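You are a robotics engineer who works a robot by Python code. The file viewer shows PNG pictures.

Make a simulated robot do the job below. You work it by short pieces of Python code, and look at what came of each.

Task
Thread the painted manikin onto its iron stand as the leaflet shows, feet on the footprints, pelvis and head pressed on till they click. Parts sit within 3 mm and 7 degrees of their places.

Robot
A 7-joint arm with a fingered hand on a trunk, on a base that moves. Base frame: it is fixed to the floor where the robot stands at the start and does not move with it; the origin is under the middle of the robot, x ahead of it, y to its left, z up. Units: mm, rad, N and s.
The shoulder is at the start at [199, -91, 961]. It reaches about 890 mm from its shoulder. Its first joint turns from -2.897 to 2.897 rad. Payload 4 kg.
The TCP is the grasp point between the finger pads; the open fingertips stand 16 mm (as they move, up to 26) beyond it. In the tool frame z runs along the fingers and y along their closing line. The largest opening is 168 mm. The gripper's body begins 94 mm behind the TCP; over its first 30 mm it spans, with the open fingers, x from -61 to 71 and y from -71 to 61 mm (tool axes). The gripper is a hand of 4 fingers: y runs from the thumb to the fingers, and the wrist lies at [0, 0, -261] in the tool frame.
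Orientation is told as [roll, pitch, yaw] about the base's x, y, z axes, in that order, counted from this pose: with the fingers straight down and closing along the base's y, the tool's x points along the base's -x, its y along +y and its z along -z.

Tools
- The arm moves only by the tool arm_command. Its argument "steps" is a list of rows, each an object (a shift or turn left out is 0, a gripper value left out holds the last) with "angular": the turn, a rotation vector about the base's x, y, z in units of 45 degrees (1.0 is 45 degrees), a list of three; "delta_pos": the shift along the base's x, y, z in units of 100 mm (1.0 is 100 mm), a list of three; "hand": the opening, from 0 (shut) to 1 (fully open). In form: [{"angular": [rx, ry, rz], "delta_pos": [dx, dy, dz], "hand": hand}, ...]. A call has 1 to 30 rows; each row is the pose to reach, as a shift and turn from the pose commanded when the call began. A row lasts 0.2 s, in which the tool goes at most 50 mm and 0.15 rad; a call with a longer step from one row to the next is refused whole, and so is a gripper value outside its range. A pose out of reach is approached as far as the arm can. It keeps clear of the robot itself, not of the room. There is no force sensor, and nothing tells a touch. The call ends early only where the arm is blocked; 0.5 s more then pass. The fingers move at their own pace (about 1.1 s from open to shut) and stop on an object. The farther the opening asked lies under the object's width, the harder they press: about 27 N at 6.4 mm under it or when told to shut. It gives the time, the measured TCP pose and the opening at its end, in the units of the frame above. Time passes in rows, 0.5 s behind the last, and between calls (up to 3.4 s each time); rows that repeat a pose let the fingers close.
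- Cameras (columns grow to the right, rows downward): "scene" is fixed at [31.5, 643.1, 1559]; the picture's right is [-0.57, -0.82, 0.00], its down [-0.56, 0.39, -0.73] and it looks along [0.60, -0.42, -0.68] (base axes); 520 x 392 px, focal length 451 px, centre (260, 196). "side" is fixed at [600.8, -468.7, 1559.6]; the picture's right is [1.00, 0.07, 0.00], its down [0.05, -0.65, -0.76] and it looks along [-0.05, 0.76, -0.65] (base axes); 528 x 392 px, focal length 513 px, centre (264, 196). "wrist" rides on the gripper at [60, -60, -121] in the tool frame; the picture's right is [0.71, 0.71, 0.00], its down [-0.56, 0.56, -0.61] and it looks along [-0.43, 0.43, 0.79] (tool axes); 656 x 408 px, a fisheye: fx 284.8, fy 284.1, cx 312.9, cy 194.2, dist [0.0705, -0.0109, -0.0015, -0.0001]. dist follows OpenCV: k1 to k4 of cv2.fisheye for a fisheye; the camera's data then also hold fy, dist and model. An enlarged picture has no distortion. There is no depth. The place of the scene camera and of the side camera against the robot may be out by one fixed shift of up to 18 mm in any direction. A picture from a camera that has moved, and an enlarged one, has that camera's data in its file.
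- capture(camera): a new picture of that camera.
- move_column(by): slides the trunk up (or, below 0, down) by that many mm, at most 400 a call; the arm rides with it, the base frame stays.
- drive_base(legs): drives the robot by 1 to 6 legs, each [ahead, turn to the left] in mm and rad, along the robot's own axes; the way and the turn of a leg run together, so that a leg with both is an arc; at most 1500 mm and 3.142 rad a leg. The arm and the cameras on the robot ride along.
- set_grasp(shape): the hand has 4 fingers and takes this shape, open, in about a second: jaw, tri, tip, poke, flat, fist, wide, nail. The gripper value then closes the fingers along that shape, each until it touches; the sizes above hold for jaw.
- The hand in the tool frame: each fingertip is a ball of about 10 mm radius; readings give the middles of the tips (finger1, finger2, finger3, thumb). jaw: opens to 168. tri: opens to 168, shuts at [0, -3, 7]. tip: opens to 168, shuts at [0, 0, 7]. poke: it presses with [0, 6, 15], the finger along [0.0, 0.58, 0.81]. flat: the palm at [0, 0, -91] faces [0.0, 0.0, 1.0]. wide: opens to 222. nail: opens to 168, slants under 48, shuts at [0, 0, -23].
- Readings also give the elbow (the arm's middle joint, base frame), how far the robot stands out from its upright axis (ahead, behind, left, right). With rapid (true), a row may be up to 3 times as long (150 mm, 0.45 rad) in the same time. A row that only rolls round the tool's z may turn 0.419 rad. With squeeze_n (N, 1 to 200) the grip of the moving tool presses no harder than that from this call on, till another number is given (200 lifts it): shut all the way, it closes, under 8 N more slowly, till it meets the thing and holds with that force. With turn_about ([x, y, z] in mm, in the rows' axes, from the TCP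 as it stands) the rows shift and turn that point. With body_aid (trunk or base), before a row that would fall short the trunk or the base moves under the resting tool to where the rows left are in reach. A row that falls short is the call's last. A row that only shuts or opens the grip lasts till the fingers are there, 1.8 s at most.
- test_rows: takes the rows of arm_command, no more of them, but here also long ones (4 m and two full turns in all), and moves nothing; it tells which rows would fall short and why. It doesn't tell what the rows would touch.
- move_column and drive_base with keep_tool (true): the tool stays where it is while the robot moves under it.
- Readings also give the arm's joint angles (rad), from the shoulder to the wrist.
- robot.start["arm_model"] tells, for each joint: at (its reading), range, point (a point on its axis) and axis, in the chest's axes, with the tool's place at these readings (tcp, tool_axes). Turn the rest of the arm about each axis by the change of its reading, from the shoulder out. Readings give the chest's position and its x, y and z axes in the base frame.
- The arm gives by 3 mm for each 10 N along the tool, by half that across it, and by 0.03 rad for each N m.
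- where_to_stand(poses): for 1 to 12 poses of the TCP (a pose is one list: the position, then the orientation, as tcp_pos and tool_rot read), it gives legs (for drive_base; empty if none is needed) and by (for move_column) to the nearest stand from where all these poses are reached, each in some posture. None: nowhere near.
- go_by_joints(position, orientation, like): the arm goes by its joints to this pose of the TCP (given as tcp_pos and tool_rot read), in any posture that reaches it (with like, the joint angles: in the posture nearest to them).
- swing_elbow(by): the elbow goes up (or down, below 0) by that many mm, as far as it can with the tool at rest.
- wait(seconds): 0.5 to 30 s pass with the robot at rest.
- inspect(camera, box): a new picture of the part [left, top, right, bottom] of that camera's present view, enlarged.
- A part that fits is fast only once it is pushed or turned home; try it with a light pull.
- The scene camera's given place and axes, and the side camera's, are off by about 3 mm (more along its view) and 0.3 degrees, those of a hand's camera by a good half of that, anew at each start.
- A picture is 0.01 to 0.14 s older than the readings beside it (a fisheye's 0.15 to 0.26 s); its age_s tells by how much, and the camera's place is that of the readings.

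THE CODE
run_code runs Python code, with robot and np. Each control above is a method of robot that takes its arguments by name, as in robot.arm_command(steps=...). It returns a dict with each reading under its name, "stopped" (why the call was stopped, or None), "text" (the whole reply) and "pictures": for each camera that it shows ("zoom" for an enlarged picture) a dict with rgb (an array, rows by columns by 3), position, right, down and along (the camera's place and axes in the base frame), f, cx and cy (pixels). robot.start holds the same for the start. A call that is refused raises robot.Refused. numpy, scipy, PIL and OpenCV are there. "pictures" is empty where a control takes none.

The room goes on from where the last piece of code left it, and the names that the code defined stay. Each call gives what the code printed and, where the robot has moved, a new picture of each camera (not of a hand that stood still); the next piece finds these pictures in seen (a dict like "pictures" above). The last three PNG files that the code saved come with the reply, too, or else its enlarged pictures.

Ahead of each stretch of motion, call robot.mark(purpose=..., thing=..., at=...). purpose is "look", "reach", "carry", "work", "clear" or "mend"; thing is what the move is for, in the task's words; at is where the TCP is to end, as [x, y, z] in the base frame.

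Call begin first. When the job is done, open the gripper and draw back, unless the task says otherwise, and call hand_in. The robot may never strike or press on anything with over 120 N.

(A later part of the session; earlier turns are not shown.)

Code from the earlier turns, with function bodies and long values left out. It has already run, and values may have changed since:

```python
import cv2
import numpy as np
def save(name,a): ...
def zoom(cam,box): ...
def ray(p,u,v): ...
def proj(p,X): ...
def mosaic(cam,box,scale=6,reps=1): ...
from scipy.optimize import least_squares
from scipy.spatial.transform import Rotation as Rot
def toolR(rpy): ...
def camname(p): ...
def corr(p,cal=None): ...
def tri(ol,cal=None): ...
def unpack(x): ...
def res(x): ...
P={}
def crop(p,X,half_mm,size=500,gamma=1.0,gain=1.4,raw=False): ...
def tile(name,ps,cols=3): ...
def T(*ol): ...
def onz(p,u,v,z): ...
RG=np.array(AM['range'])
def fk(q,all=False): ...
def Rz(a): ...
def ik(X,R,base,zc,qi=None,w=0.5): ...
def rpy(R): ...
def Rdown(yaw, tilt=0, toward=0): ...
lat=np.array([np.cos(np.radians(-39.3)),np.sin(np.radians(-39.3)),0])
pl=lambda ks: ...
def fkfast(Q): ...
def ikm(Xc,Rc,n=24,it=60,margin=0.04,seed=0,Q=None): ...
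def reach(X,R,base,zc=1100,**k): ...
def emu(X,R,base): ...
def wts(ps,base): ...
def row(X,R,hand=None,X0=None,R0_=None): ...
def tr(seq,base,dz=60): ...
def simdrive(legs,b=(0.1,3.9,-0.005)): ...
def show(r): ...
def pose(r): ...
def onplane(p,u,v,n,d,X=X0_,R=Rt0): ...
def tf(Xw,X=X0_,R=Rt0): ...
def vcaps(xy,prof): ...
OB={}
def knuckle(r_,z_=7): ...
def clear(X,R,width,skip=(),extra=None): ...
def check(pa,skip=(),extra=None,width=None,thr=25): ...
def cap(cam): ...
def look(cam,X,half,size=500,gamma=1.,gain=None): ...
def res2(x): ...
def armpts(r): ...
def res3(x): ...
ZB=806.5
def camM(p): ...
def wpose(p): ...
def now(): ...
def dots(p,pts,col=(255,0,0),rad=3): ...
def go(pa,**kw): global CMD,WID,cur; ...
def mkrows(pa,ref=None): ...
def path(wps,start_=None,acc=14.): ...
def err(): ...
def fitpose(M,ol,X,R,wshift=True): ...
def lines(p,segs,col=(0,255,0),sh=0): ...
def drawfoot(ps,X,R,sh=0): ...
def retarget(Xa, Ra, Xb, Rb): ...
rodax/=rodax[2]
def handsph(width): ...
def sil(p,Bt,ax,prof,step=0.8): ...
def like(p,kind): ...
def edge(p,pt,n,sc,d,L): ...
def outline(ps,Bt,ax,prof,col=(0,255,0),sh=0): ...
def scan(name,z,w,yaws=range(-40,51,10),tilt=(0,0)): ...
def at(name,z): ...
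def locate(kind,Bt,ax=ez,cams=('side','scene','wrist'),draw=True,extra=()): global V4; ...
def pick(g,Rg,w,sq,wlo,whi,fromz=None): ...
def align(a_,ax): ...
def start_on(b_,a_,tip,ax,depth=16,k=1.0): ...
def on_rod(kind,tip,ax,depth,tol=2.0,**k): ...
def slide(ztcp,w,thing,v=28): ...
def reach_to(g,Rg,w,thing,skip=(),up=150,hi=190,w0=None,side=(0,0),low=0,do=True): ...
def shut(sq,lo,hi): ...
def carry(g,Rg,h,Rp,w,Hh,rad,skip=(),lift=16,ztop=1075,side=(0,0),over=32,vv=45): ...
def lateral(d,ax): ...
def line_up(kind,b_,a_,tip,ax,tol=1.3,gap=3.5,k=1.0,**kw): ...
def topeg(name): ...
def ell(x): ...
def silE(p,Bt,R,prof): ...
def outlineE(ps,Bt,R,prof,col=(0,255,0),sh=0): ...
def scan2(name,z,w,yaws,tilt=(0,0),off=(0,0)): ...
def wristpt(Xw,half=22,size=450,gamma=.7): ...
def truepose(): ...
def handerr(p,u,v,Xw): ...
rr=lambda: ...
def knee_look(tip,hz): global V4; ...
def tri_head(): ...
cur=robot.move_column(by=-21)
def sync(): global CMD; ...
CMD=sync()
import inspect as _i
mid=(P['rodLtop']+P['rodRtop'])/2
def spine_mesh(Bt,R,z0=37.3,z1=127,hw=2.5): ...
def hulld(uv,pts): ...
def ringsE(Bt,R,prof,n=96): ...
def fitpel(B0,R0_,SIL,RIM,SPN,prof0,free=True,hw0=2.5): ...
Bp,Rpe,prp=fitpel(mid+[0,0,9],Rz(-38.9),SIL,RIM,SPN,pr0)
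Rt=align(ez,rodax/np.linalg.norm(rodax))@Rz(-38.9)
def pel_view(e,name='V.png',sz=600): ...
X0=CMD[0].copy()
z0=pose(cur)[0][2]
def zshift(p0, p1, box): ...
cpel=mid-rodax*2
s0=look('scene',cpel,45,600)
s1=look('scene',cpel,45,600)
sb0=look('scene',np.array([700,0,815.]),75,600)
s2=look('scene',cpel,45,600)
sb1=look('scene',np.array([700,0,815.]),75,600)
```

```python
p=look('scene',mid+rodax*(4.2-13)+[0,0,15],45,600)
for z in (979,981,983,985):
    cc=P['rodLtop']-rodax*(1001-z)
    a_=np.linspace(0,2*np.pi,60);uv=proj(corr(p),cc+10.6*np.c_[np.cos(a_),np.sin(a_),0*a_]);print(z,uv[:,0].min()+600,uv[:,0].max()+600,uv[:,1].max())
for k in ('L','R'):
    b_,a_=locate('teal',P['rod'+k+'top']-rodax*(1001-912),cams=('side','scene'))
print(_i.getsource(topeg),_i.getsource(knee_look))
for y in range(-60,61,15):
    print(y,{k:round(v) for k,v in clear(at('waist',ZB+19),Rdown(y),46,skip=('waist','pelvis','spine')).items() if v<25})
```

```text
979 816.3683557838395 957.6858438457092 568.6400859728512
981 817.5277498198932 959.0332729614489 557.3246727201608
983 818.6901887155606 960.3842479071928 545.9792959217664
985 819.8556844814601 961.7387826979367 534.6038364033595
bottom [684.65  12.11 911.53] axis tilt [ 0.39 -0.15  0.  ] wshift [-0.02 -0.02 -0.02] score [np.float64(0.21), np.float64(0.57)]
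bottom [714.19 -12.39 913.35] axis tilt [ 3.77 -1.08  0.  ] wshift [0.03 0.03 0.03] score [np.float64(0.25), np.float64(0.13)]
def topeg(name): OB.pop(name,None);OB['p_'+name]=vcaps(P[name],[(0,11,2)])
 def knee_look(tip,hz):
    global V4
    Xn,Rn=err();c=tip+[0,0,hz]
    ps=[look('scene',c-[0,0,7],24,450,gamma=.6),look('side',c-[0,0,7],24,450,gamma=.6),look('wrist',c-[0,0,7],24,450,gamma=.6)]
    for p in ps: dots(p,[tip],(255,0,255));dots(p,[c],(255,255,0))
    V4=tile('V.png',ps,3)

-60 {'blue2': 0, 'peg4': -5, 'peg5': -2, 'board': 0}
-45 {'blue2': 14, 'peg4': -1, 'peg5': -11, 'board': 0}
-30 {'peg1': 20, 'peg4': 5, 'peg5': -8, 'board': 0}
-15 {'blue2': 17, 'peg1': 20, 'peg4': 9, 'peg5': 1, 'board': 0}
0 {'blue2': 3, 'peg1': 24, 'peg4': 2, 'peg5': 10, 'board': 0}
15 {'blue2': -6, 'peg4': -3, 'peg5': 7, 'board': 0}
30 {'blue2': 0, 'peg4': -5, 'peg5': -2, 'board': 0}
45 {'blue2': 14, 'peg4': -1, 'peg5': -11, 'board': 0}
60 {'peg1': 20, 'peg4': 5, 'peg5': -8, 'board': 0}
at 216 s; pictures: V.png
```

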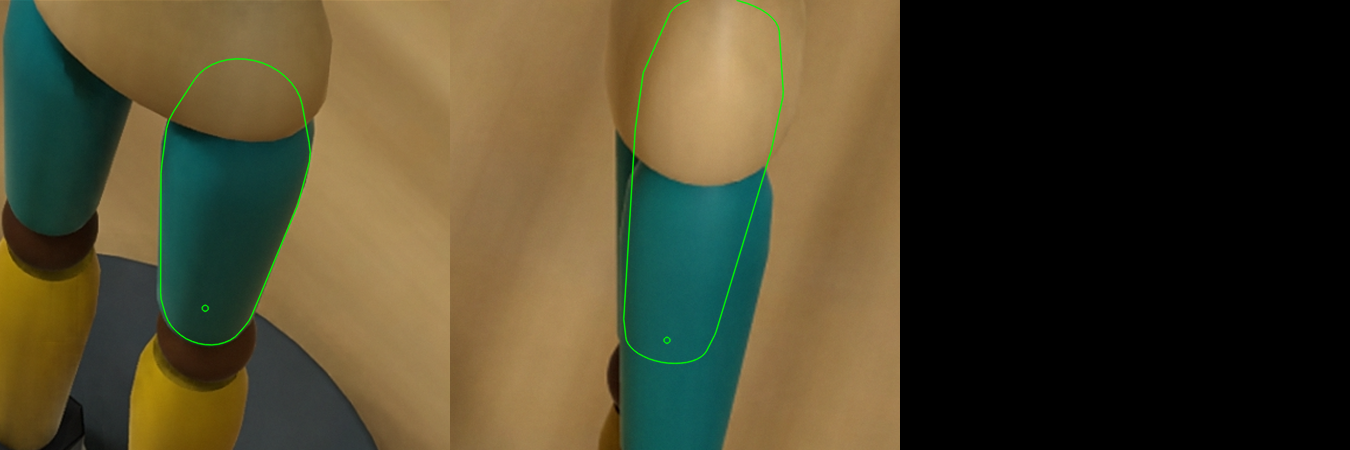

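```python
PB=mid-rodax*19.0;print(PB)
OB['pelvis']=[(PB+[0,0,12]-lat*15,PB+[0,0,12]+lat*15,18.5),(PB+[0,0,23]-lat*13,PB+[0,0,23]+lat*13,15)]
OB['spine']=[(PB,PB+rodax*144,4.2)]
OB.pop('rodL');OB.pop('rodR')
print({k:OB[k] for k in ('peg4','peg5')},P['blue2'],P['waist'])
for y in range(-16,1,2):
    print(y,{k:round(v) for k,v in clear(at('waist',ZB+19),Rdown(y),44,skip=('waist',)).items() if v<25})
g=at('waist',ZB+18.7);Rg=Rdown(-9)
X0=CMD[0].copy()
pa=[(X0-rodax*1.5,CMD[1],30)]
pa2=path([(PB+rodax*190,Rdown(-38.9),34,25,40),(np.r_[g[:2]+[30,-20],1120],Rg,44,110,45),(g+[0,0,30],Rg,44,8,30),(g+[0,0,5],Rg,44,0,10)],start_=pa[0])
ok=check(pa+pa2,skip=('waist',));print(np.array([p[0] for p in pa2]).round())
```

```text
[699.61   0.41 981.98]
{'peg4': [(array([459.45, 196.06, 806.5 ]), array([459.45, 196.06, 817.5 ]), 2)], 'peg5': [(array([419.73, 242.72, 806.5 ]), array([419.73, 242.72, 817.5 ]), 2)]} [511.46 238.79 853.22] [447.58 219.59 825.23]
-16 {'blue2': 18, 'peg1': 20, 'peg4': 9, 'peg5': 0, 'board': 0}
-14 {'blue2': 16, 'peg1': 21, 'peg4': 8, 'peg5': 2, 'board': 0}
-12 {'blue2': 14, 'peg1': 21, 'peg4': 7, 'peg5': 3, 'board': 0}
-10 {'blue2': 12, 'peg1': 21, 'peg4': 6, 'peg5': 4, 'board': 0}
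-8 {'blue2': 10, 'peg1': 22, 'peg4': 5, 'peg5': 5, 'board': 0}
-6 {'blue2': 9, 'peg1': 23, 'peg4': 4, 'peg5': 6, 'board': 0}
-4 {'blue2': 7, 'peg1': 23, 'peg4': 3, 'peg5': 7, 'board': 0}
-2 {'blue2': 5, 'peg1': 24, 'peg4': 3, 'peg5': 9, 'board': 0}
0 {'blue2': 3, 'peg1': 25, 'peg4': 2, 'peg5': 10, 'board': 0}
24 rows; clearances {'spine': (np.float64(1.0), 0), 'pelvis': (np.float64(3.0), 0), 'board': (np.float64(4.2), 23), 'peg5': (np.float64(5.2), 23), 'peg4': (np.float64(6.5), 23), 'blue2': (np.float64(12.2), 23), 'peg1': (np.float64(22.7), 23)}
would fall short: row 5, 6, 7, 8 (row 5: the arm can't take that pose from this posture; short by 29.0 mm and 0.017 rad; another posture of the arm reaches the last pose; with body_aid the robot looks for a place from which the rows are in reach)
[[ 700.    1. 1047.]
 [ 700.    1. 1069.]
 [ 699.    1. 1103.]
 [ 699.    1. 1139.]
 [ 695.    5. 1164.]
 [ 676.   21. 1167.]
 [ 650.   45. 1161.]
 [ 618.   73. 1153.]
 [ 586.  102. 1146.]
 [ 554.  131. 1138.]
 [ 523.  159. 1124.]
 [ 496.  182. 1100.]
 [ 477.  198. 1064.]
 [ 467.  206. 1025.]
 [ 463.  209.  995.]
 [ 460.  211.  966.]
 [ 457.  213.  937.]
 [ 454.  216.  908.]
 [ 450.  218.  880.]
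 [ 448.  219.  861.]
 [ 448.  220.  847.]
 [ 448.  220.  837.]
 [ 448.  220.  830.]]
at 216 s; pictures: scene, wrist, side
```

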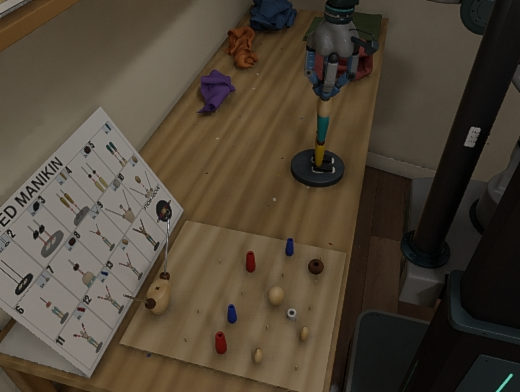

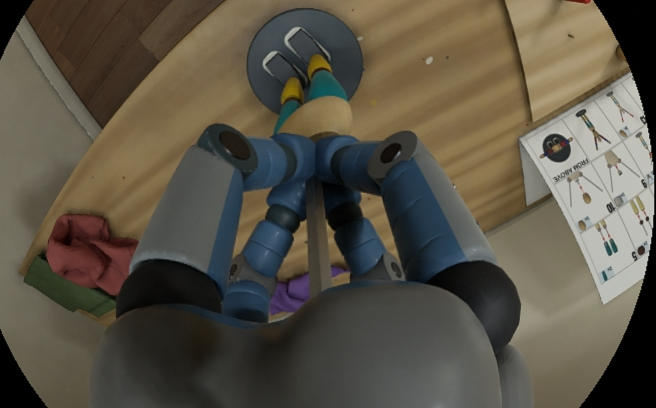

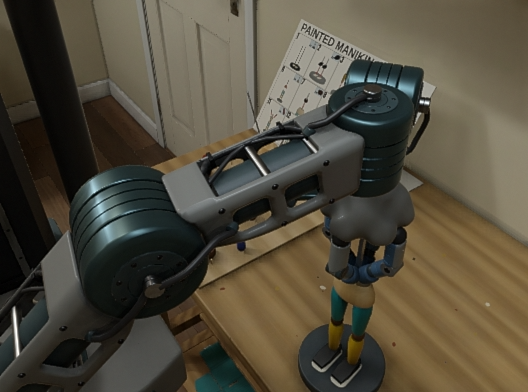

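```python
am=robot.start['arm_model']
print(am)
print(cur['text'])
r_=robot.test_rows(steps=mkrows(pa+pa2[:6]));print(r_['text'])
```

```text
{'at': [0.5805, -1.48353, -0.05166, 1.62246, -0.41801, 1.5708, -0.24976], 'range': [[-2.86234, 2.86234], [-2.35619, 2.35619], [-1.46608, 2.05949], [0.03491, 2.56563], [-1.46608, 1.46608], [-2.00713, 2.00713], [-3.00197, 3.00197]], 'point': [[60.0, 0.0, -159.7], [198.8, -91.1, -79.7], [198.8, -91.1, 0.1], [212.6, -73.6, 263.8], [343.6, 92.5, 299.8], [362.1, 165.1, 299.8], [362.1, 165.1, 229.8]], 'axis': [[0.0, 0.0, -1.0], [0.0, 0.0, -1.0], [-0.7852, 0.6193, 0.0], [-0.7852, 0.6193, 0.0], [0.0, 0.0, -1.0], [-0.969, 0.2472, 0.0], [0.0, 0.0001, -1.0]], 'slides': [False, False, False, False, False, False, False], 'tcp': [362.1, 165.1, 39.0], 'tool_axes': [[-1.0, 0.0, 0.0], [0.0, 1.0, 0.0001], [0.0, 0.0001, -1.0]]}
time_s: 216.3
tcp_pos: [701.1, 1.0, 1039.1]
tool_rot: [0.053, 0.005, -0.693]
width: 4.7
shape: jaw
fingertips: [[9.4, 0.6, 7.4], [-0.1, 8.0, 7.3], [-10.1, 0.3, 6.3], [0.2, -10.9, 4.7]]
joint angles: [0.339, -1.716, 0.682, 0.864, -0.805, 1.536, 0.414]
elbow: [487.1, -182.2, 1257.0]
joints allow a turn about the tool's z of: [3.142, -4.014]
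trunk travel left (down, up): [-560.0, 30.0]
robot x, y, heading: [220.8, -67.3, -0.892]
stands out: [345.0, 262.0, 474.0, 267.0]
chest position: [220.8, -67.8, 1075.8]
chest axes: [[0.6273, -0.7787, -0.0001], [0.7787, 0.6273, -0.0002], [0.0002, 0.0, 1.0]]
would fall short: row 5, 6, 7 (row 5: the arm can't take that pose from this posture; short by 29.0 mm and 0.017 rad; another posture of the arm reaches the last pose; with body_aid the robot looks for a place from which the rows are in reach)
fingertips at the last pose, as now bent (base frame): [[669.0, 26.0, 1159.0], [681.0, 27.0, 1159.0], [684.0, 15.0, 1160.0], [670.0, 12.0, 1161.0]]
at 216 s; pictures: scene, wrist, side
```

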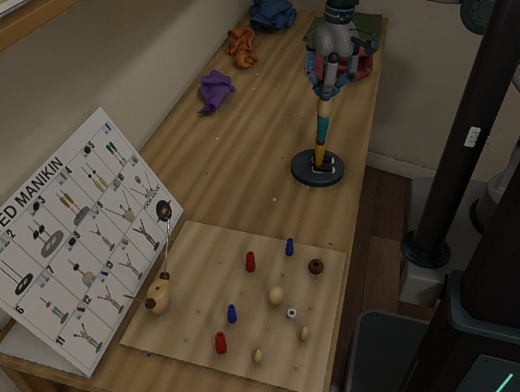

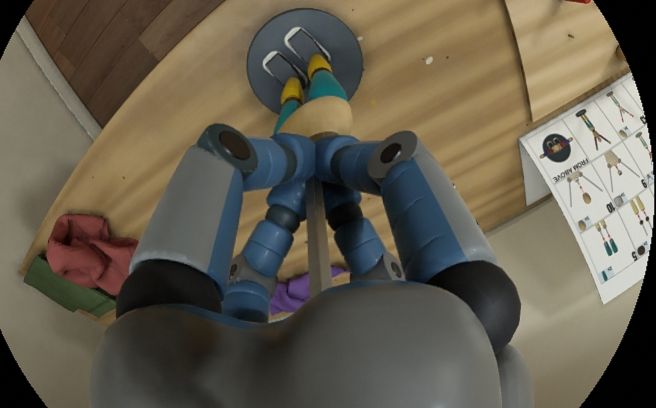

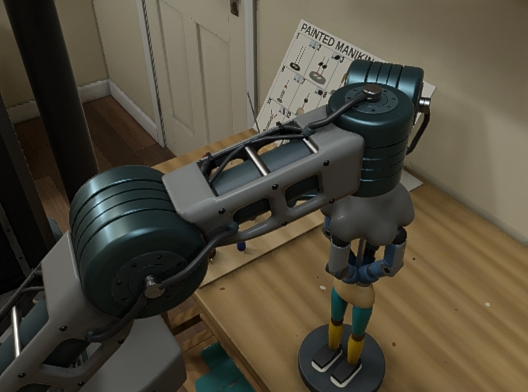

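```python
def tst(seq,dz=0,w=40):
    t_=robot.test_rows(steps=mkrows([(np.array(x,float)-[0,0,dz],r,w) for x,r in seq]))['text'].split('\n')[0];return t_[:230]
SP=PB+rodax*146.5;print(SP)
R5=Rdown(5.3);Rg=Rdown(-9);bl=P['blue2']
for dz in (0,15,29):
    print('dz',dz)
    out=[(PB+[0,0,100+dz],R5),(PB+[0,0,100+dz]-lat*90,R5),([470,200,1000],Rg),(g+[0,0,40],Rg),(g,Rg)]
    print(' pick',tst(out,dz))
    b1=[(g+[0,0,55],Rg),(bl+[0,0,25],Rg),(bl+[0,0,15],Rg)]
    print(' hop',tst(out+b1,dz))
    for via in ([511,239,1175],[560,170,1175],[540,270,1175]):
        b2=[(via,Rg),(SP+[0,0,45],R5),(SP+[0,0,20],R5),(SP-[0,0,85],R5),(SP+[0,0,45],R5)]
        print(' carry',via,tst(out+b1+b2,dz))
```

```text
[ 698.81    0.96 1128.48]
dz 0
 pick every row is in reach
 hop every row is in reach
 carry [511, 239, 1175] every row is in reach
 carry [560, 170, 1175] every row is in reach
 carry [540, 270, 1175] every row is in reach
dz 15
 pick every row is in reach
 hop every row is in reach
 carry [511, 239, 1175] every row is in reach
 carry [560, 170, 1175] every row is in reach
 carry [540, 270, 1175] every row is in reach
dz 29
 pick every row is in reach
 hop every row is in reach
 carry [511, 239, 1175] every row is in reach
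 carry [560, 170, 1175] every row is in reach
 carry [540, 270, 1175] every row is in reach
at 216 s; pictures: scene, wrist, side
```

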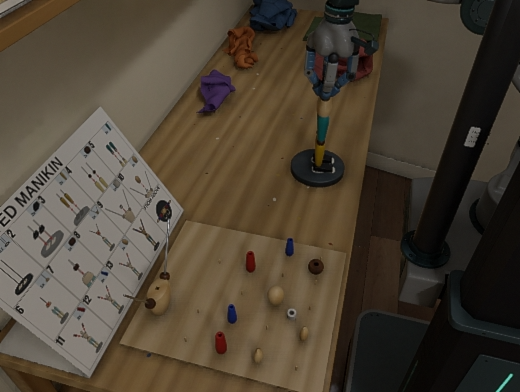

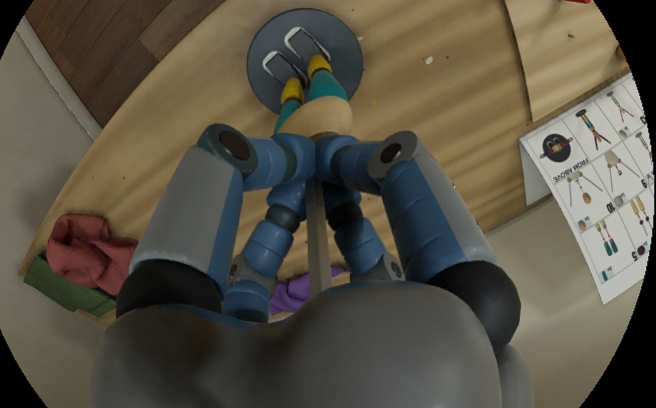

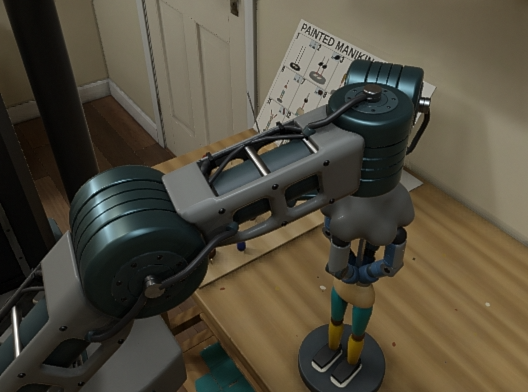

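```python
def tst2(pre,pa,dz=0):
    seq=[(x,r) for x,r in pre]+[(p[0],p[1]) for p in pa]
    assert len(seq)<=30,len(seq)
    t_=tst(seq,dz);return '%d+%d '%(len(pre),len(pa))+t_
for dz in (0,29):
    print('dz',dz)
    st=(CMD[0]+[0,0,dz],CMD[1],30)
    paO=path([(PB+[0,0,100+dz],R5,56,14,25),(PB+[0,0,100+dz]-lat*100,R5,56,40,40),(np.r_[g[:2]+[15,-10],1040],Rg,44,110,45),(g+[0,0,30],Rg,44,8,30),(g,Rg,44,0,10)],start_=st)
    print(' pick',tst2([],paO,dz))
    pre=[(PB+[0,0,100+dz],R5),(PB+[0,0,100+dz]-lat*90,R5),([470,200,1000],Rg),(g,Rg)]
    for via,blend in (([520,225,1180],110),([560,170,1180],110),([511,239,1180],40)):
        pc_=path([(via,Rg,0,blend,40),(SP+[0,0,48],R5,0,26,36),(SP+[0,0,20],R5,0,0,14)],start_=(bl+[0,0,15],Rg,0),acc=10)
        print(' carry',via,tst2(pre+[(bl+[0,0,15],Rg)],pc_,dz))
    pre2=pre+[(bl+[0,0,15],Rg),([520,225,1180],Rg),(SP+[0,0,20],R5)]
    pd=path([(SP-[0,0,85],R5,0,0,25)],start_=(SP+[0,0,20],R5,0),acc=10)+path([(SP+[0,0,45],R5,0,0,40)],start_=(SP-[0,0,85],R5,0))
    print(' down/up',tst2(pre2,pd,dz))
```

```text
dz 0
 pick 0+29 every row is in reach
 carry [520, 225, 1180] 5+19 every row is in reach
 carry [560, 170, 1180] 5+18 every row is in reach
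 carry [511, 239, 1180] 5+21 every row is in reach
 down/up 7+13 every row is in reach
dz 29
 pick 0+29 every row is in reach
 carry [520, 225, 1180] 5+19 every row is in reach
 carry [560, 170, 1180] 5+18 every row is in reach
 carry [511, 239, 1180] 5+21 every row is in reach
 down/up 7+13 every row is in reach
at 216 s; pictures: scene, wrist, side
```

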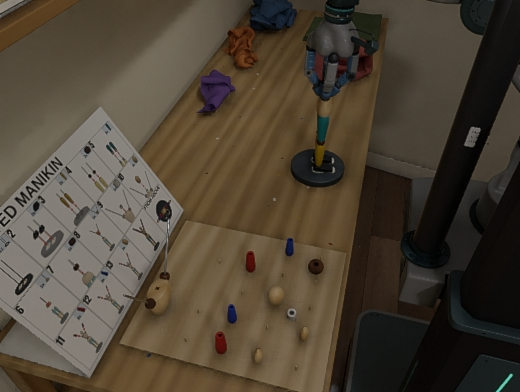

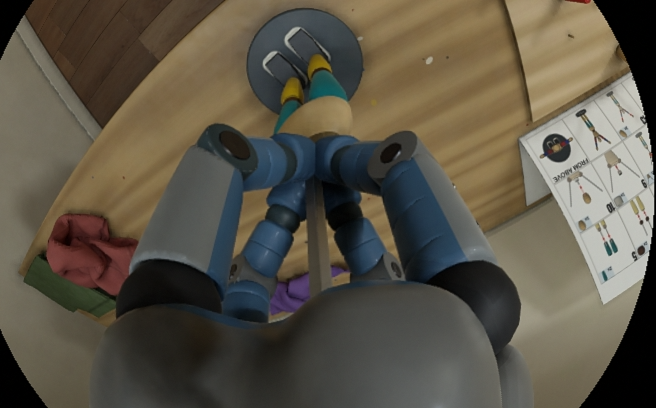

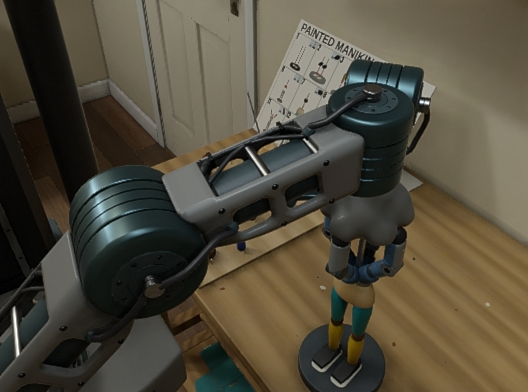

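```python
def base_now(): 
    b=cur['robot x, y, heading'];return (b[0],b[1],np.degrees(b[2]))
def famb(X,R,q0v,base=None,zc=1105):
    base=base or base_now();Rb=Rz(base[2]);Xc=Rb.T@(np.array(X,float)-[base[0],base[1],zc]);Rc=Rb.T@R
    def f(x):
        q=np.array([[q0v,x[0],x[1],x[2],x[3],x[4],x[5]]]);xx,r,_,_=fkfast(q)
        return np.r_[Xc-xx[0],200*Rot.from_matrix(Rc@r[0].T).as_rotvec()]
    best=None
    for s7 in (0,1.5,-1.5):
      for x0 in ([-.9,.7,1.6,0,.8,s7],[-.8,.1,1.2,0,1.8,s7]):
        s=least_squares(f,x0,bounds=(np.r_[RG[1:4,0],-.5,RG[5:,0]]+.02,np.r_[RG[1:4,1],.5,RG[5:,1]]-.02))
        if best is None or s.cost<best.cost-1e-6: best=s
      if best.cost<1e-3: break
    q=np.r_[q0v,best.x];_,_,p,_=fkfast(q[None]);p=p[0]
    pts=np.concatenate([np.linspace(p[i],p[i+1],12) for i in range(1,6)])
    return q,np.sqrt(2*best.cost),np.linalg.norm(pts[:,:2]-[-63,162],axis=1).min()
for nm,X in (('waist',g),('neck',at('neck',825)),('head',at('head',836)),('hand1',at('hand1',828)),('hand2',at('hand2',828)),('blue2',at('blue2',830)),('red1',at('red1',830)),('chest',at('chest',860)),('spine',SP+[0,0,60])):
    print(nm)
    for q0v in (-0.6,-0.9,-1.2,-1.5,-1.8):
        q,e,dm=famb(X,Rdown(-9),q0v)
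        if e<1: print('   ',q.round(2),round(dm))
```

```text
waist
    [-0.6  -1.78  0.63  1.88  0.    0.63  0.08] 129
    [-0.9  -1.49  0.51  2.11  0.    0.52  0.09] 131
    [-1.2  -1.15  0.4   2.32  0.    0.42  0.05] 125
    [-1.5  -0.75  0.31  2.49  0.    0.34 -0.06] 108
neck
    [-0.6  -1.92  0.98  1.21  0.    0.95  0.22] 96
    [-0.9  -1.64  0.8   1.54  0.    0.79  0.24] 101
    [-1.2  -1.33  0.66  1.82  0.    0.66  0.23] 99
    [-1.5  -0.98  0.55  2.04  0.    0.55  0.17] 86
    [-1.8  -0.57  0.46  2.2   0.    0.48  0.07] 59
head
    [-0.6  -1.83  0.97  1.18  0.    0.99  0.13] 118
    [-0.9  -1.55  0.79  1.52  0.    0.83  0.14] 121
    [-1.2  -1.22  0.65  1.8   0.    0.7   0.12] 115
    [-1.5  -0.86  0.53  2.01  0.    0.6   0.05] 98
    [-1.8  -0.44  0.46  2.15  0.    0.54 -0.07] 67
hand1
    [-0.9  -1.69  1.31  0.55  0.    1.28  0.29] 91
    [-1.2  -1.39  0.99  1.16  0.    0.98  0.28] 90
    [-1.5  -1.05  0.82  1.5   0.    0.82  0.25] 78
    [-1.8  -0.68  0.71  1.72  0.    0.72  0.17] 52
hand2
    [-0.6  -2.01  1.04  1.09  0.    1.02  0.31] 72
    [-0.9  -1.75  0.85  1.44  0.    0.85  0.34] 80
    [-1.2  -1.45  0.7   1.73  0.    0.71  0.34] 80
    [-1.5  -1.11  0.57  1.98  0.    0.59  0.31] 71
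    [-1.8  -0.72  0.48  2.16  0.    0.51  0.22] 49
blue2
    [-0.6  -1.63  0.7   1.73  0.    0.72 -0.07] 163
    [-0.9  -1.32  0.57  1.98  0.    0.6  -0.09] 161
    [-1.2  -0.96  0.46  2.18  0.    0.5  -0.15] 148
    [-1.5  -0.54  0.38  2.33  0.    0.43 -0.27] 122
    [-1.8  -0.07  0.34  2.39  0.    0.41 -0.44] 82
red1
    [-1.2  -1.28  1.21  0.74  0.    1.19  0.18] 107
    [-1.5  -0.94  0.97  1.21  0.    0.97  0.13] 90
    [-1.8  -0.56  0.84  1.45  0.    0.85  0.06] 60
chest
    [-1.8  -0.31  1.15  0.74  0.    1.24 -0.2 ] 73
spine
    [-0.6  -0.82  0.05  1.35 -0.    1.74 -0.89] 267
    [-0.9  -0.38 -0.06  1.48 -0.    1.73 -1.02] 228
    [-1.2   0.08 -0.09  1.51 -0.    1.73 -1.19] 183
    [-1.5   0.54 -0.03  1.44 -0.    1.73 -1.35] 135
    [-1.8   0.95  0.11  1.28 -0.    1.75 -1.46] 85
at 216 s; pictures: none, as the robot has not moved
```

```python
st=(CMD[0]+[0,0,28],CMD[1],34)
paO=path([(PB+[0,0,122],R5,58,12,25),(PB+[0,0,122]-lat*115,R5,50,0,40)],start_=st)
CM0=CMD
m={}
for x,r,w in paO:
    for k,v in clear(x,r,w).items(): m[k]=min(m.get(k,1e9),v)
print({k:round(v,1) for k,v in m.items() if v<30},tst2([],paO,28))
print([(p[0].round(),round(p[2])) for p in paO])
```

```text
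{'spine': np.float64(11.5)} 0+17 every row is in reach
[(array([ 700.,    1., 1070.]), 35), (array([ 700.,    1., 1073.]), 37), (array([ 700.,    1., 1076.]), 39), (array([ 700.,    1., 1080.]), 42), (array([ 700.,    1., 1083.]), 44), (array([ 700.,    1., 1087.]), 46), (array([ 700.,    1., 1090.]), 49), (array([ 700.,    1., 1093.]), 51), (array([ 699.,    1., 1096.]), 52), (array([ 699.,    1., 1098.]), 54), (array([ 698.,    2., 1100.]), 56), (array([ 696.,    3., 1102.]), 58), (array([ 685.,   13., 1104.]), 57), (array([ 661.,   32., 1104.]), 55), (array([ 634.,   54., 1104.]), 52), (array([ 617.,   68., 1104.]), 51), (array([ 611.,   73., 1104.]), 50)]
at 216 s; pictures: scene, wrist, side
```

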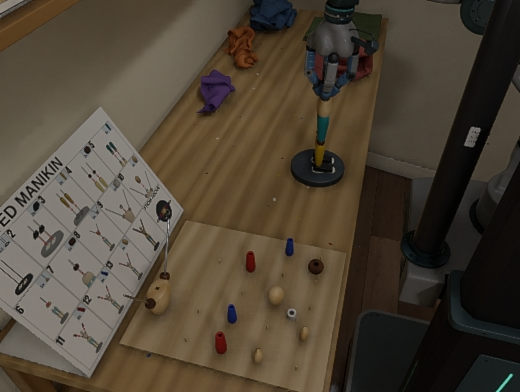

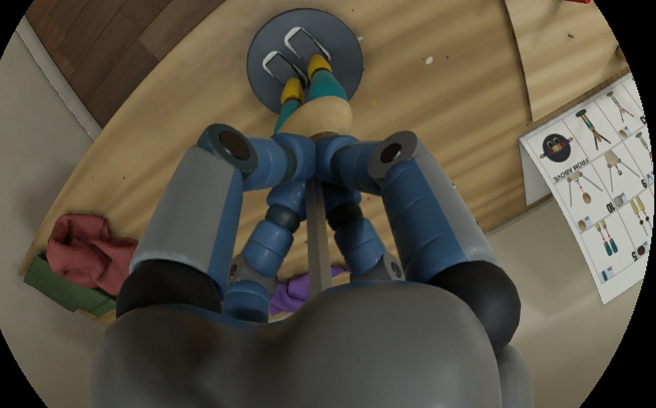

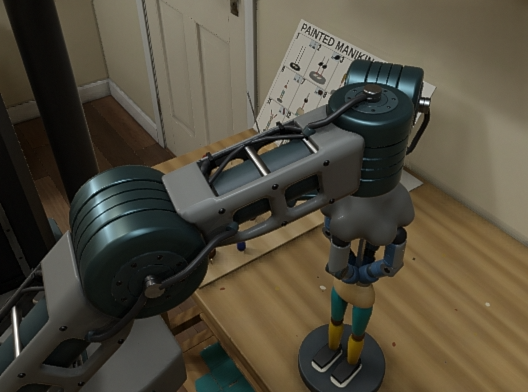

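```python
robot.mark(purpose='clear',thing='pelvis',at=[float(v) for v in paO[-1][0]])
go([(CMD[0]-rodax*1.5,CMD[1],34)],squeeze_n=10)
zc0=cur['chest position'][2]
cur=robot.move_column(by=29);dzc=cur['chest position'][2]-zc0;print(dzc,cur['tcp_pos'],cur['stopped'])
CMD=(CMD[0]+[0,0,dzc],CMD[1]);print(sync()[0],CMD[0])
paO=path([(PB+[0,0,122],R5,58,12,25),(PB+[0,0,122]-lat*115,R5,48,0,40)])
if check(paO): go(paO)
def jpath(q1,n=12):
    qa=np.array(cur['joint angles']);Q=qa+np.linspace(0,1,n)[:,None]*(q1-qa);x,r,p,_=fkfast(Q);b=base_now();Rb=Rz(b[2]);o=np.r_[b[:2],cur['chest position'][2]]
    return [(o+Rb@x[i],Rb@r[i],o+p[i]@Rb.T) for i in range(n)]
hv=g+[0,0,70];q1,e,dm=famb(hv,Rg,-0.95);print(q1,e,dm)
for x,r,p in jpath(q1):
    c_=clear(x,r,48);k=min(c_,key=c_.get);print(x.round(),round(np.degrees(np.arccos(-r[2,2]))),k,round(c_[k]))
```

```text
t 217.0 tcp [ 699.6    2.2 1038.8] err [-0.47  0.69 -0.55] [-0.35 -0.04 -0.07] w 12.8 [[12.7, -0.3, 6.4], [-0.1, 12.1, 7.1], [-12.8, -0.4, 5.9], [0.5, -15.1, 5.2]] q [0.344, -1.719, 0.682, 0.862, -0.806, 1.536, 0.414] zc 1076.0
27.90000000000009 [700.0, 1.7, 1068.0] None
sync: book [ 700.07    1.51 1067.25] true [ 699.81    0.49 1068.4 ] read [ 700.     1.7 1068. ]
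[ 699.81    0.49 1068.4 ] [ 700.07    1.51 1067.25]
17 rows; clearances {'spine': (np.float64(11.0), 13)}
every row is in reach
t 221.9 tcp [ 609.2   72.9 1105.9] err [-1.42 -0.35  1.92] [ 0.01 -0.11 -0.09] w 47.1 [[32.6, -0.2, 5.8], [0.1, 31.2, 5.5], [-32.8, 1.0, 6.0], [0.7, -32.7, 6.9]] q [-0.017, -1.625, 0.429, 1.138, -1.014, 1.574, 0.103] zc 1103.9
[-0.95 -1.44  0.28  2.13  0.    0.72  0.09] 9.846760993203163e-14 130.14338147318844
[ 610.   73. 1104.] 0 spine 67
[ 587.  104. 1086.] 4 spine 95
[ 565.  132. 1068.] 7 spine 120
[ 543.  157. 1050.] 9 spine 145
[ 523.  177. 1031.] 11 blue2 161
[ 504.  194. 1012.] 12 blue2 139
[487. 207. 991.] 12 blue2 115
[473. 216. 970.] 11 blue2 93
[462. 222. 950.] 9 blue2 74
[453. 224. 929.] 7 blue2 58
[449. 223. 911.] 4 blue2 45
code112:13: RuntimeWarning: invalid value encountered in arccos
  c_=clear(x,r,48);k=min(c_,key=c_.get);print(x.round(),round(np.degrees(np.arccos(-r[2,2]))),k,round(c_[k]))
Traceback (most recent call last):
  File "code112", line 13, in <module>
    c_=clear(x,r,48);k=min(c_,key=c_.get);print(x.round(),round(np.degrees(np.arccos(-r[2,2]))),k,round(c_[k]))
                                                          ~~~~~^^^^^^^^^^^^^^^^^^^^^^^^^^^^^^^^
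ValueError: cannot convert float NaN to integer
at 222 s; pictures: scene, wrist, side
```

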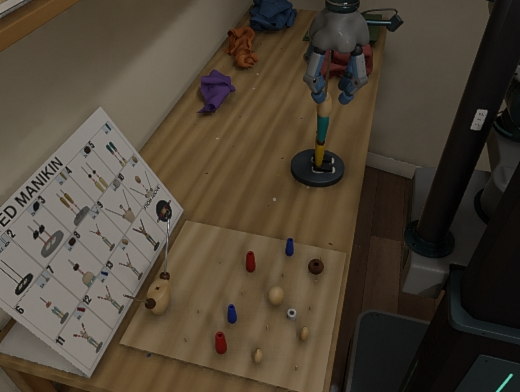

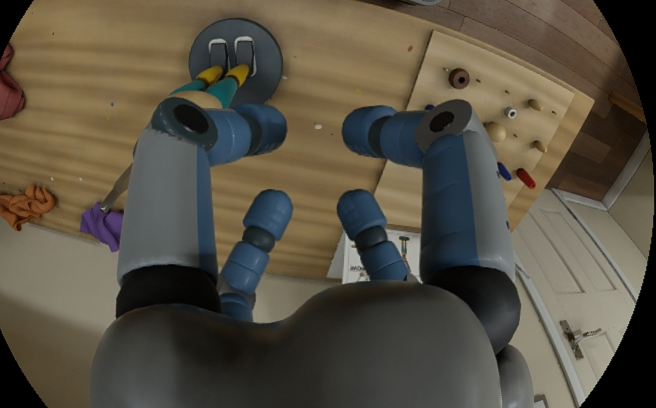

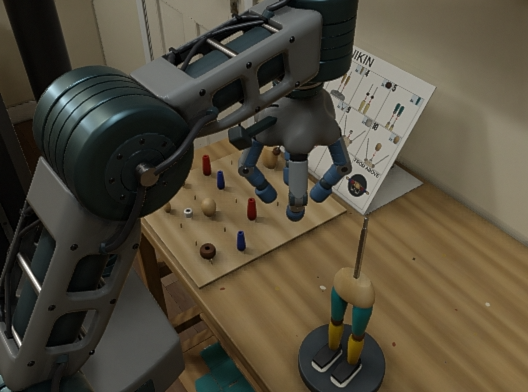

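```python
hv=g+[0,0,75];q1,e,dm=famb(hv,Rg,-0.95)
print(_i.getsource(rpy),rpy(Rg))
robot.mark(purpose='reach',thing='waist bead',at=[float(v) for v in g])
cur=robot.go_by_joints(position=[float(v) for v in hv],orientation=[float(v) for v in rpy(Rg)],like=[float(v) for v in q1])
print(cur['text'])
CMD=(hv.copy(),Rg);print(sync()[0])
b_,a_=locate('waist',at('waist',ZB))
ps=[look(c,SP,14,400) for c in ('side','scene')]+[look(c,PB+[0,0,20],45,400) for c in ('side','scene')]
for p in ps: dots(p,[SP],(255,0,255))
outlineE(ps[2:],PB,Rt,prp)
W=tile('W.png',ps,4)
```

```text
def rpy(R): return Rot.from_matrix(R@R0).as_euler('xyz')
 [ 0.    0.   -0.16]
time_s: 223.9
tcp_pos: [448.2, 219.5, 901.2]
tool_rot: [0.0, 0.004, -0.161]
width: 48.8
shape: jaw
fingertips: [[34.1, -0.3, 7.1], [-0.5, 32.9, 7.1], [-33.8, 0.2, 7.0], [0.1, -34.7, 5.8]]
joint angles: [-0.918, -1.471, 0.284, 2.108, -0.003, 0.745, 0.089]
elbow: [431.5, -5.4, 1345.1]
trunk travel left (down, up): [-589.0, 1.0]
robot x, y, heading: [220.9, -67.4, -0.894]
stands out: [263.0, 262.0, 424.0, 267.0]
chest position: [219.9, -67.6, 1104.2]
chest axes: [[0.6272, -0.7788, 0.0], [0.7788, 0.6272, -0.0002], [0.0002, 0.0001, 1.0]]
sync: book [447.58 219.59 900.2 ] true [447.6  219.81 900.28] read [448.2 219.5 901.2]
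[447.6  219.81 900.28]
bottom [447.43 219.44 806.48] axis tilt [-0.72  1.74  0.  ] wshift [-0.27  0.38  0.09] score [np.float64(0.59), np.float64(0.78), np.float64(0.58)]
at 224 s; pictures: scene, wrist, side, V.png, W.png
```

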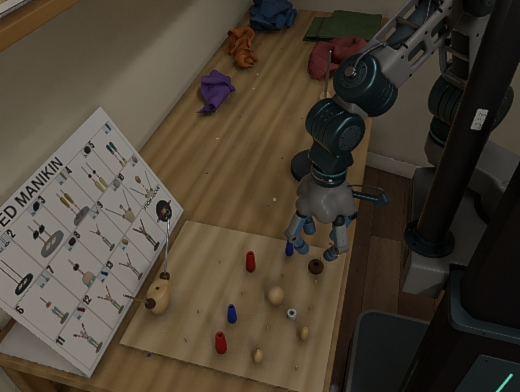

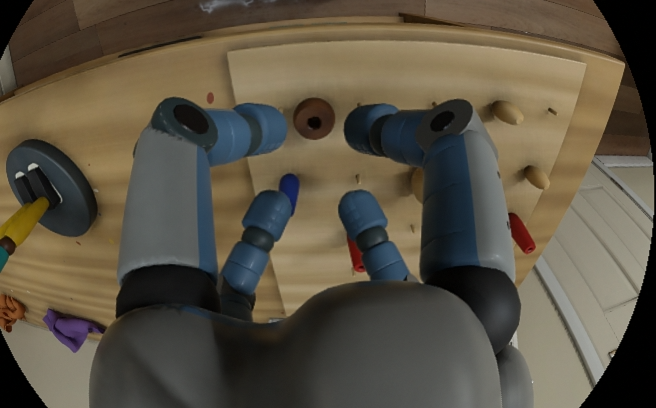

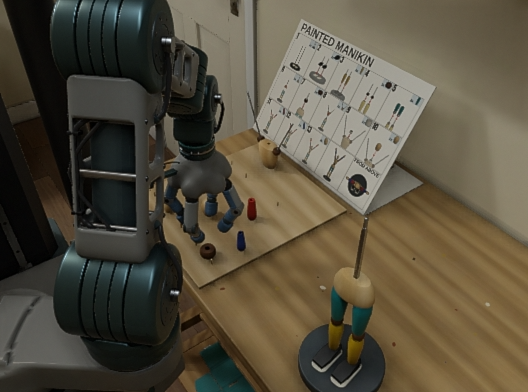

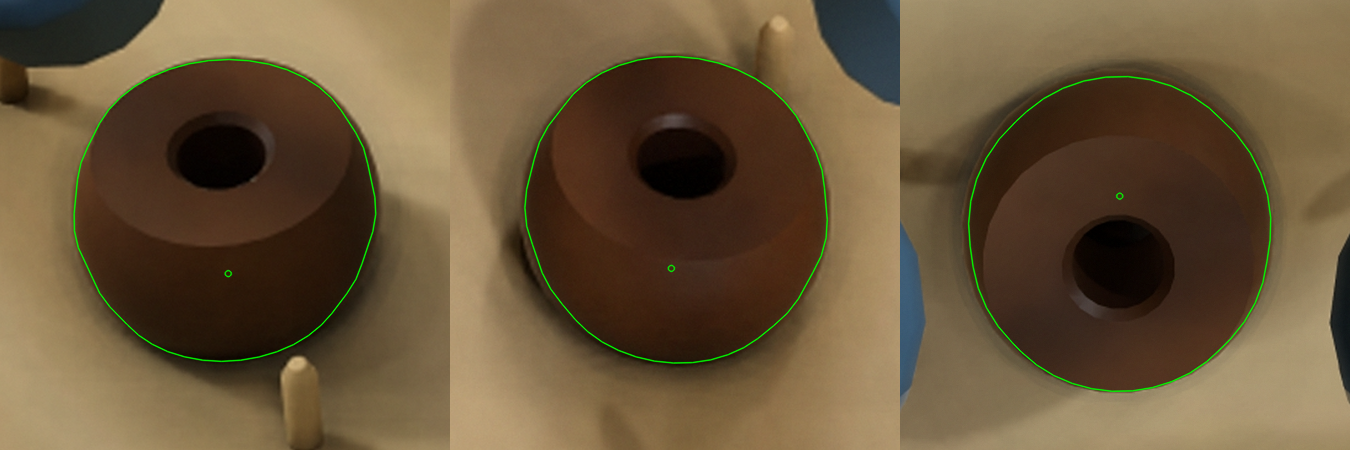

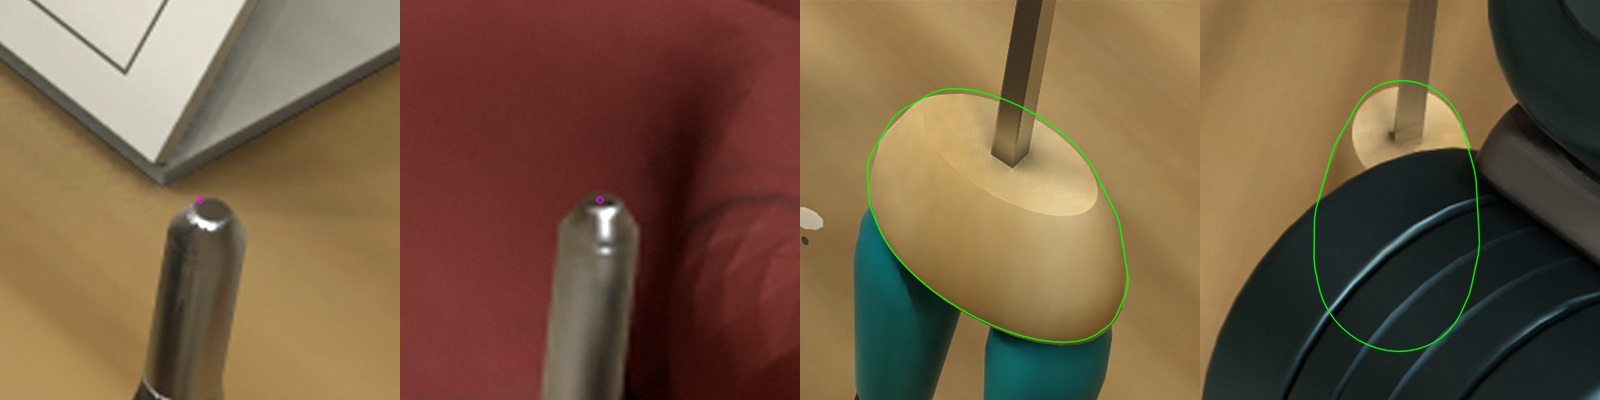

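```python
SP=T((W[0],209,209),(W[1],604,199));print(SP)
SP=SP[0] if isinstance(SP,tuple) else SP
g=np.array([447.5,219.5,825.2])
pa=path([(g+[0,0,30],Rg,42,8,25),(g+[0,0,5],Rg,42,0,12),(g,Rg,42,0,3)])
hp=bl+[0,0,15.3]
ph=path([(g+[0,0,15],Rg,0,0,12),(g+[0,0,58],Rg,0,14,25),(bl+[0,0,29],Rg,0,8,25),(hp,Rg,0,0,7)],start_=(g,Rg,0),acc=12)
exw=np.array([[x,y,12,7] for x,y in ((9,0),(-9,0),(0,9),(0,-9),(0,0))])
check(pa,skip=('waist',));check(ph,skip=('waist',),width=30,extra=exw);print(np.array([p[0] for p in ph]).round(1))
print(tst2([],pa+ph))
```

```text
[ 699.32    0.22 1128.25]
7 rows; clearances {'board': (np.float64(-0.8), 6), 'peg5': (np.float64(4.4), 6), 'peg4': (np.float64(5.2), 6), 'blue2': (np.float64(11.6), 6), 'peg1': (np.float64(22.6), 6)}
every row is in reach
10 rows; clearances {'blue2': (np.float64(-5.0), 9), 'peg4': (np.float64(3.6), 0), 'board': (np.float64(5.5), 0), 'peg5': (np.float64(5.9), 0)}
every row is in reach
[[447.5 219.5 831.5]
 [447.5 219.5 840.2]
 [447.5 219.5 849.6]
 [447.5 219.5 867.8]
 [454.  221.5 881.8]
 [471.5 226.7 882.8]
 [492.7 233.1 882.5]
 [507.3 237.5 881.7]
 [511.5 238.8 873.6]
 [511.5 238.8 868.5]]
0+17 every row is in reach
at 224 s; pictures: scene, wrist, side
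```

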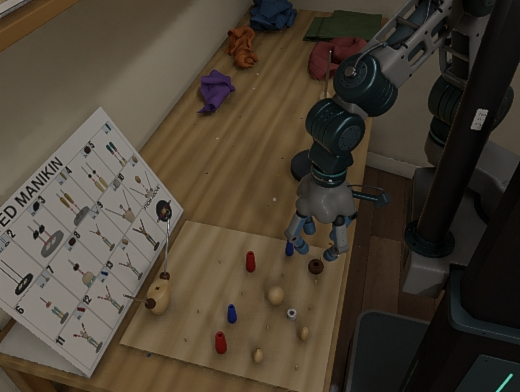

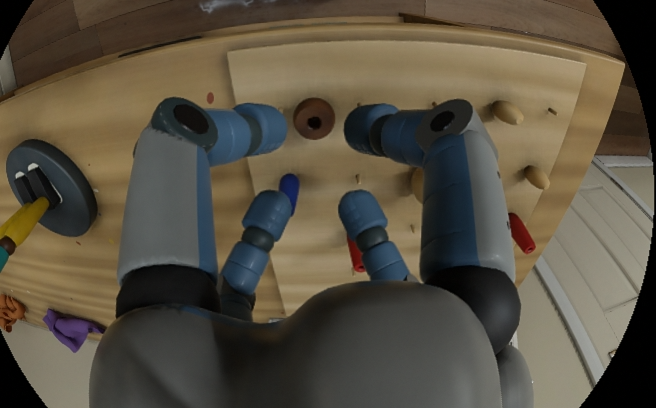

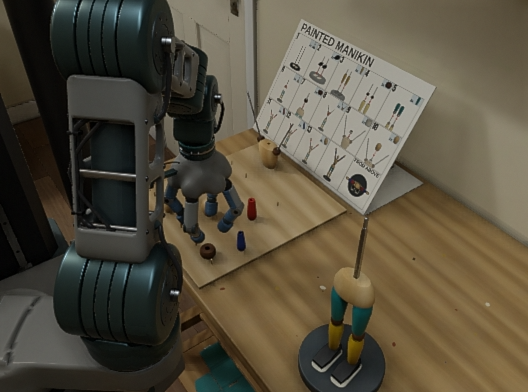

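```python
g=np.array([447.5,219.5,825.8])
pa=path([(g+[0,0,30],Rg,42,8,25),(g+[0,0,5],Rg,42,0,12),(g,Rg,42,0,3)])
go(pa,squeeze_n=10)
c=at('waist',ZB+9)
V=tile('V.png',[look(k,c,38,550) for k in ('side','scene','wrist')],3)
```

```text
t 225.8 tcp [447.6 219.9 825.9] err [0.1 0.4 0.1] [ 0.04  0.23 -0.22] w 41.3 [[30.4, -0.1, 7.7], [-0.2, 29.7, 6.1], [-29.8, -0.4, 5.8], [0.0, -30.9, 7.6]] q [-0.927, -1.466, 0.496, 2.129, -0.003, 0.515, 0.091] zc 1104.2
at 226 s; pictures: scene, wrist, side, V.png
```

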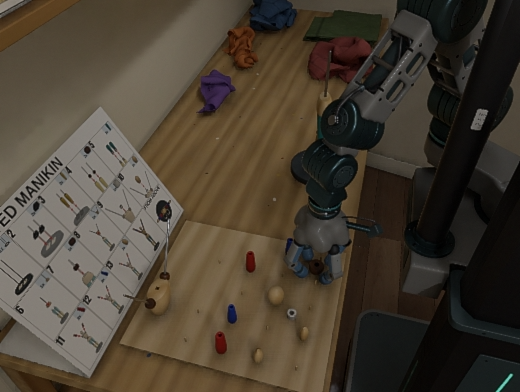

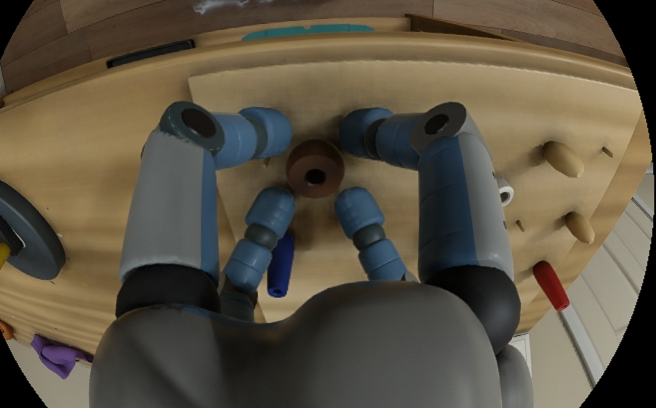

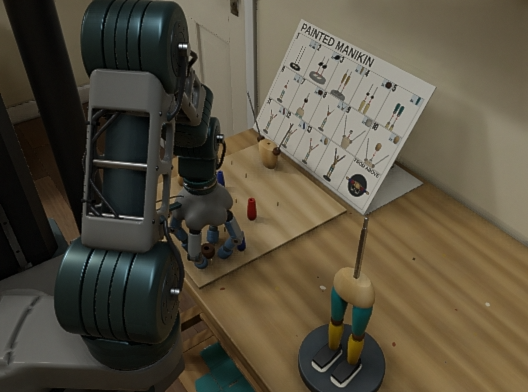

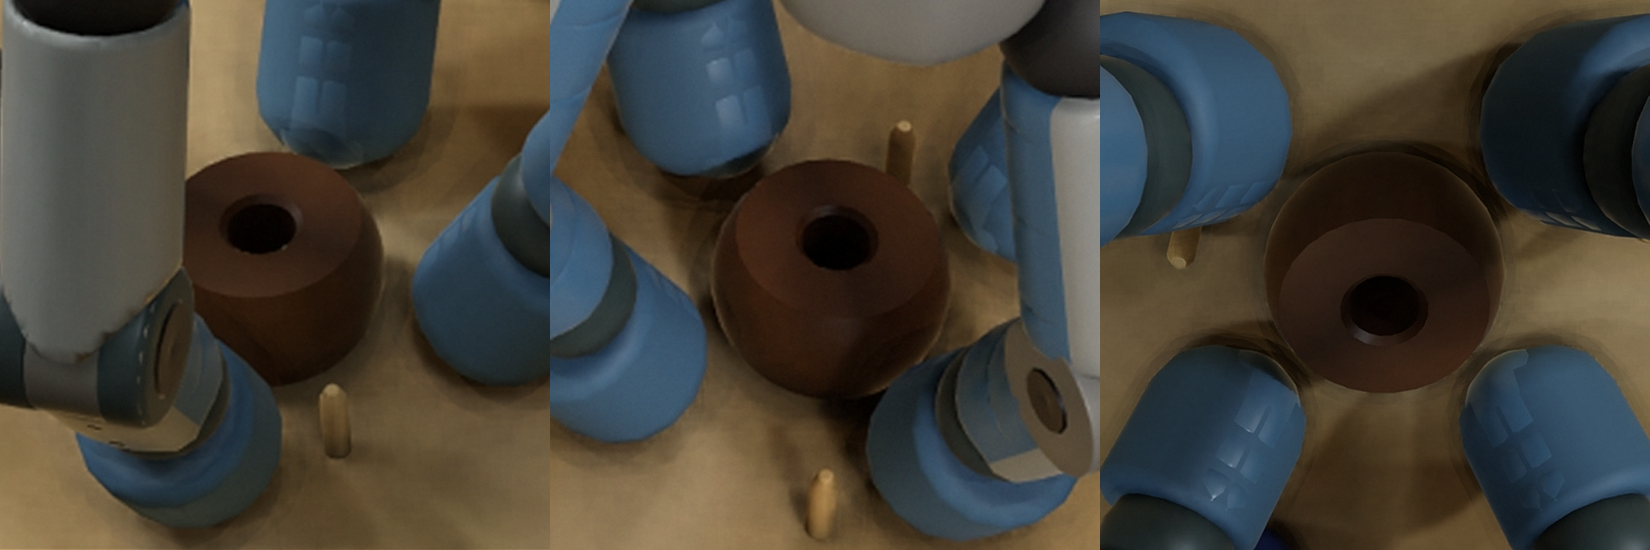

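```python
ph=path([(g+[0,0,15],Rg,0,0,12),(g+[0,0,58],Rg,0,14,25),(bl+[0,0,29],Rg,0,8,25),(hp,Rg,0,0,7)],start_=(g,Rg,0),acc=12)
go([(g,Rg,0)],squeeze_n=1);r0=rr();print(r0)
if 21<r0<27.5:
    robot.mark(purpose='carry',thing='waist bead',at=[float(v) for v in PB+[0,0,60]])
    go(ph);print(rr())
b_,a_=locate('waist',CMD[0]-[0,0,16]);print(b_-pose(cur)[0])
```

```text
t 226.9 tcp [447.6 220.1 826.1] err [0.1 0.6 0.3] [ 0.04  0.23 -0.22] w 30.9 [[24.5, 0.2, 7.1], [0.0, 25.2, 5.8], [-26.4, 0.2, 7.4], [-0.5, -24.4, 6.0]] q [-0.925, -1.466, 0.496, 2.129, -0.003, 0.515, 0.091] zc 1104.2
25.12667407273808
t 229.4 tcp [511.6 239.5 868.7] err [0.14 0.71 0.18] [ 0.04  0.23 -0.22] w 31.7 [[24.4, 0.0, 5.7], [0.2, 24.8, 6.7], [-25.9, 1.2, 6.8], [-0.5, -24.4, 6.0]] q [-0.906, -1.311, 0.456, 1.983, -0.003, 0.703, -0.084] zc 1104.2
24.883428294140586
bottom [512.13 238.53 852.46] axis tilt [-2.2   2.02  0.  ] wshift [ 0.2  -1.1   0.18] score [np.float64(0.31), np.float64(0.6), np.float64(0.35)]
[  0.53  -0.97 -16.24]
at 229 s; pictures: scene, wrist, side, V.png
```

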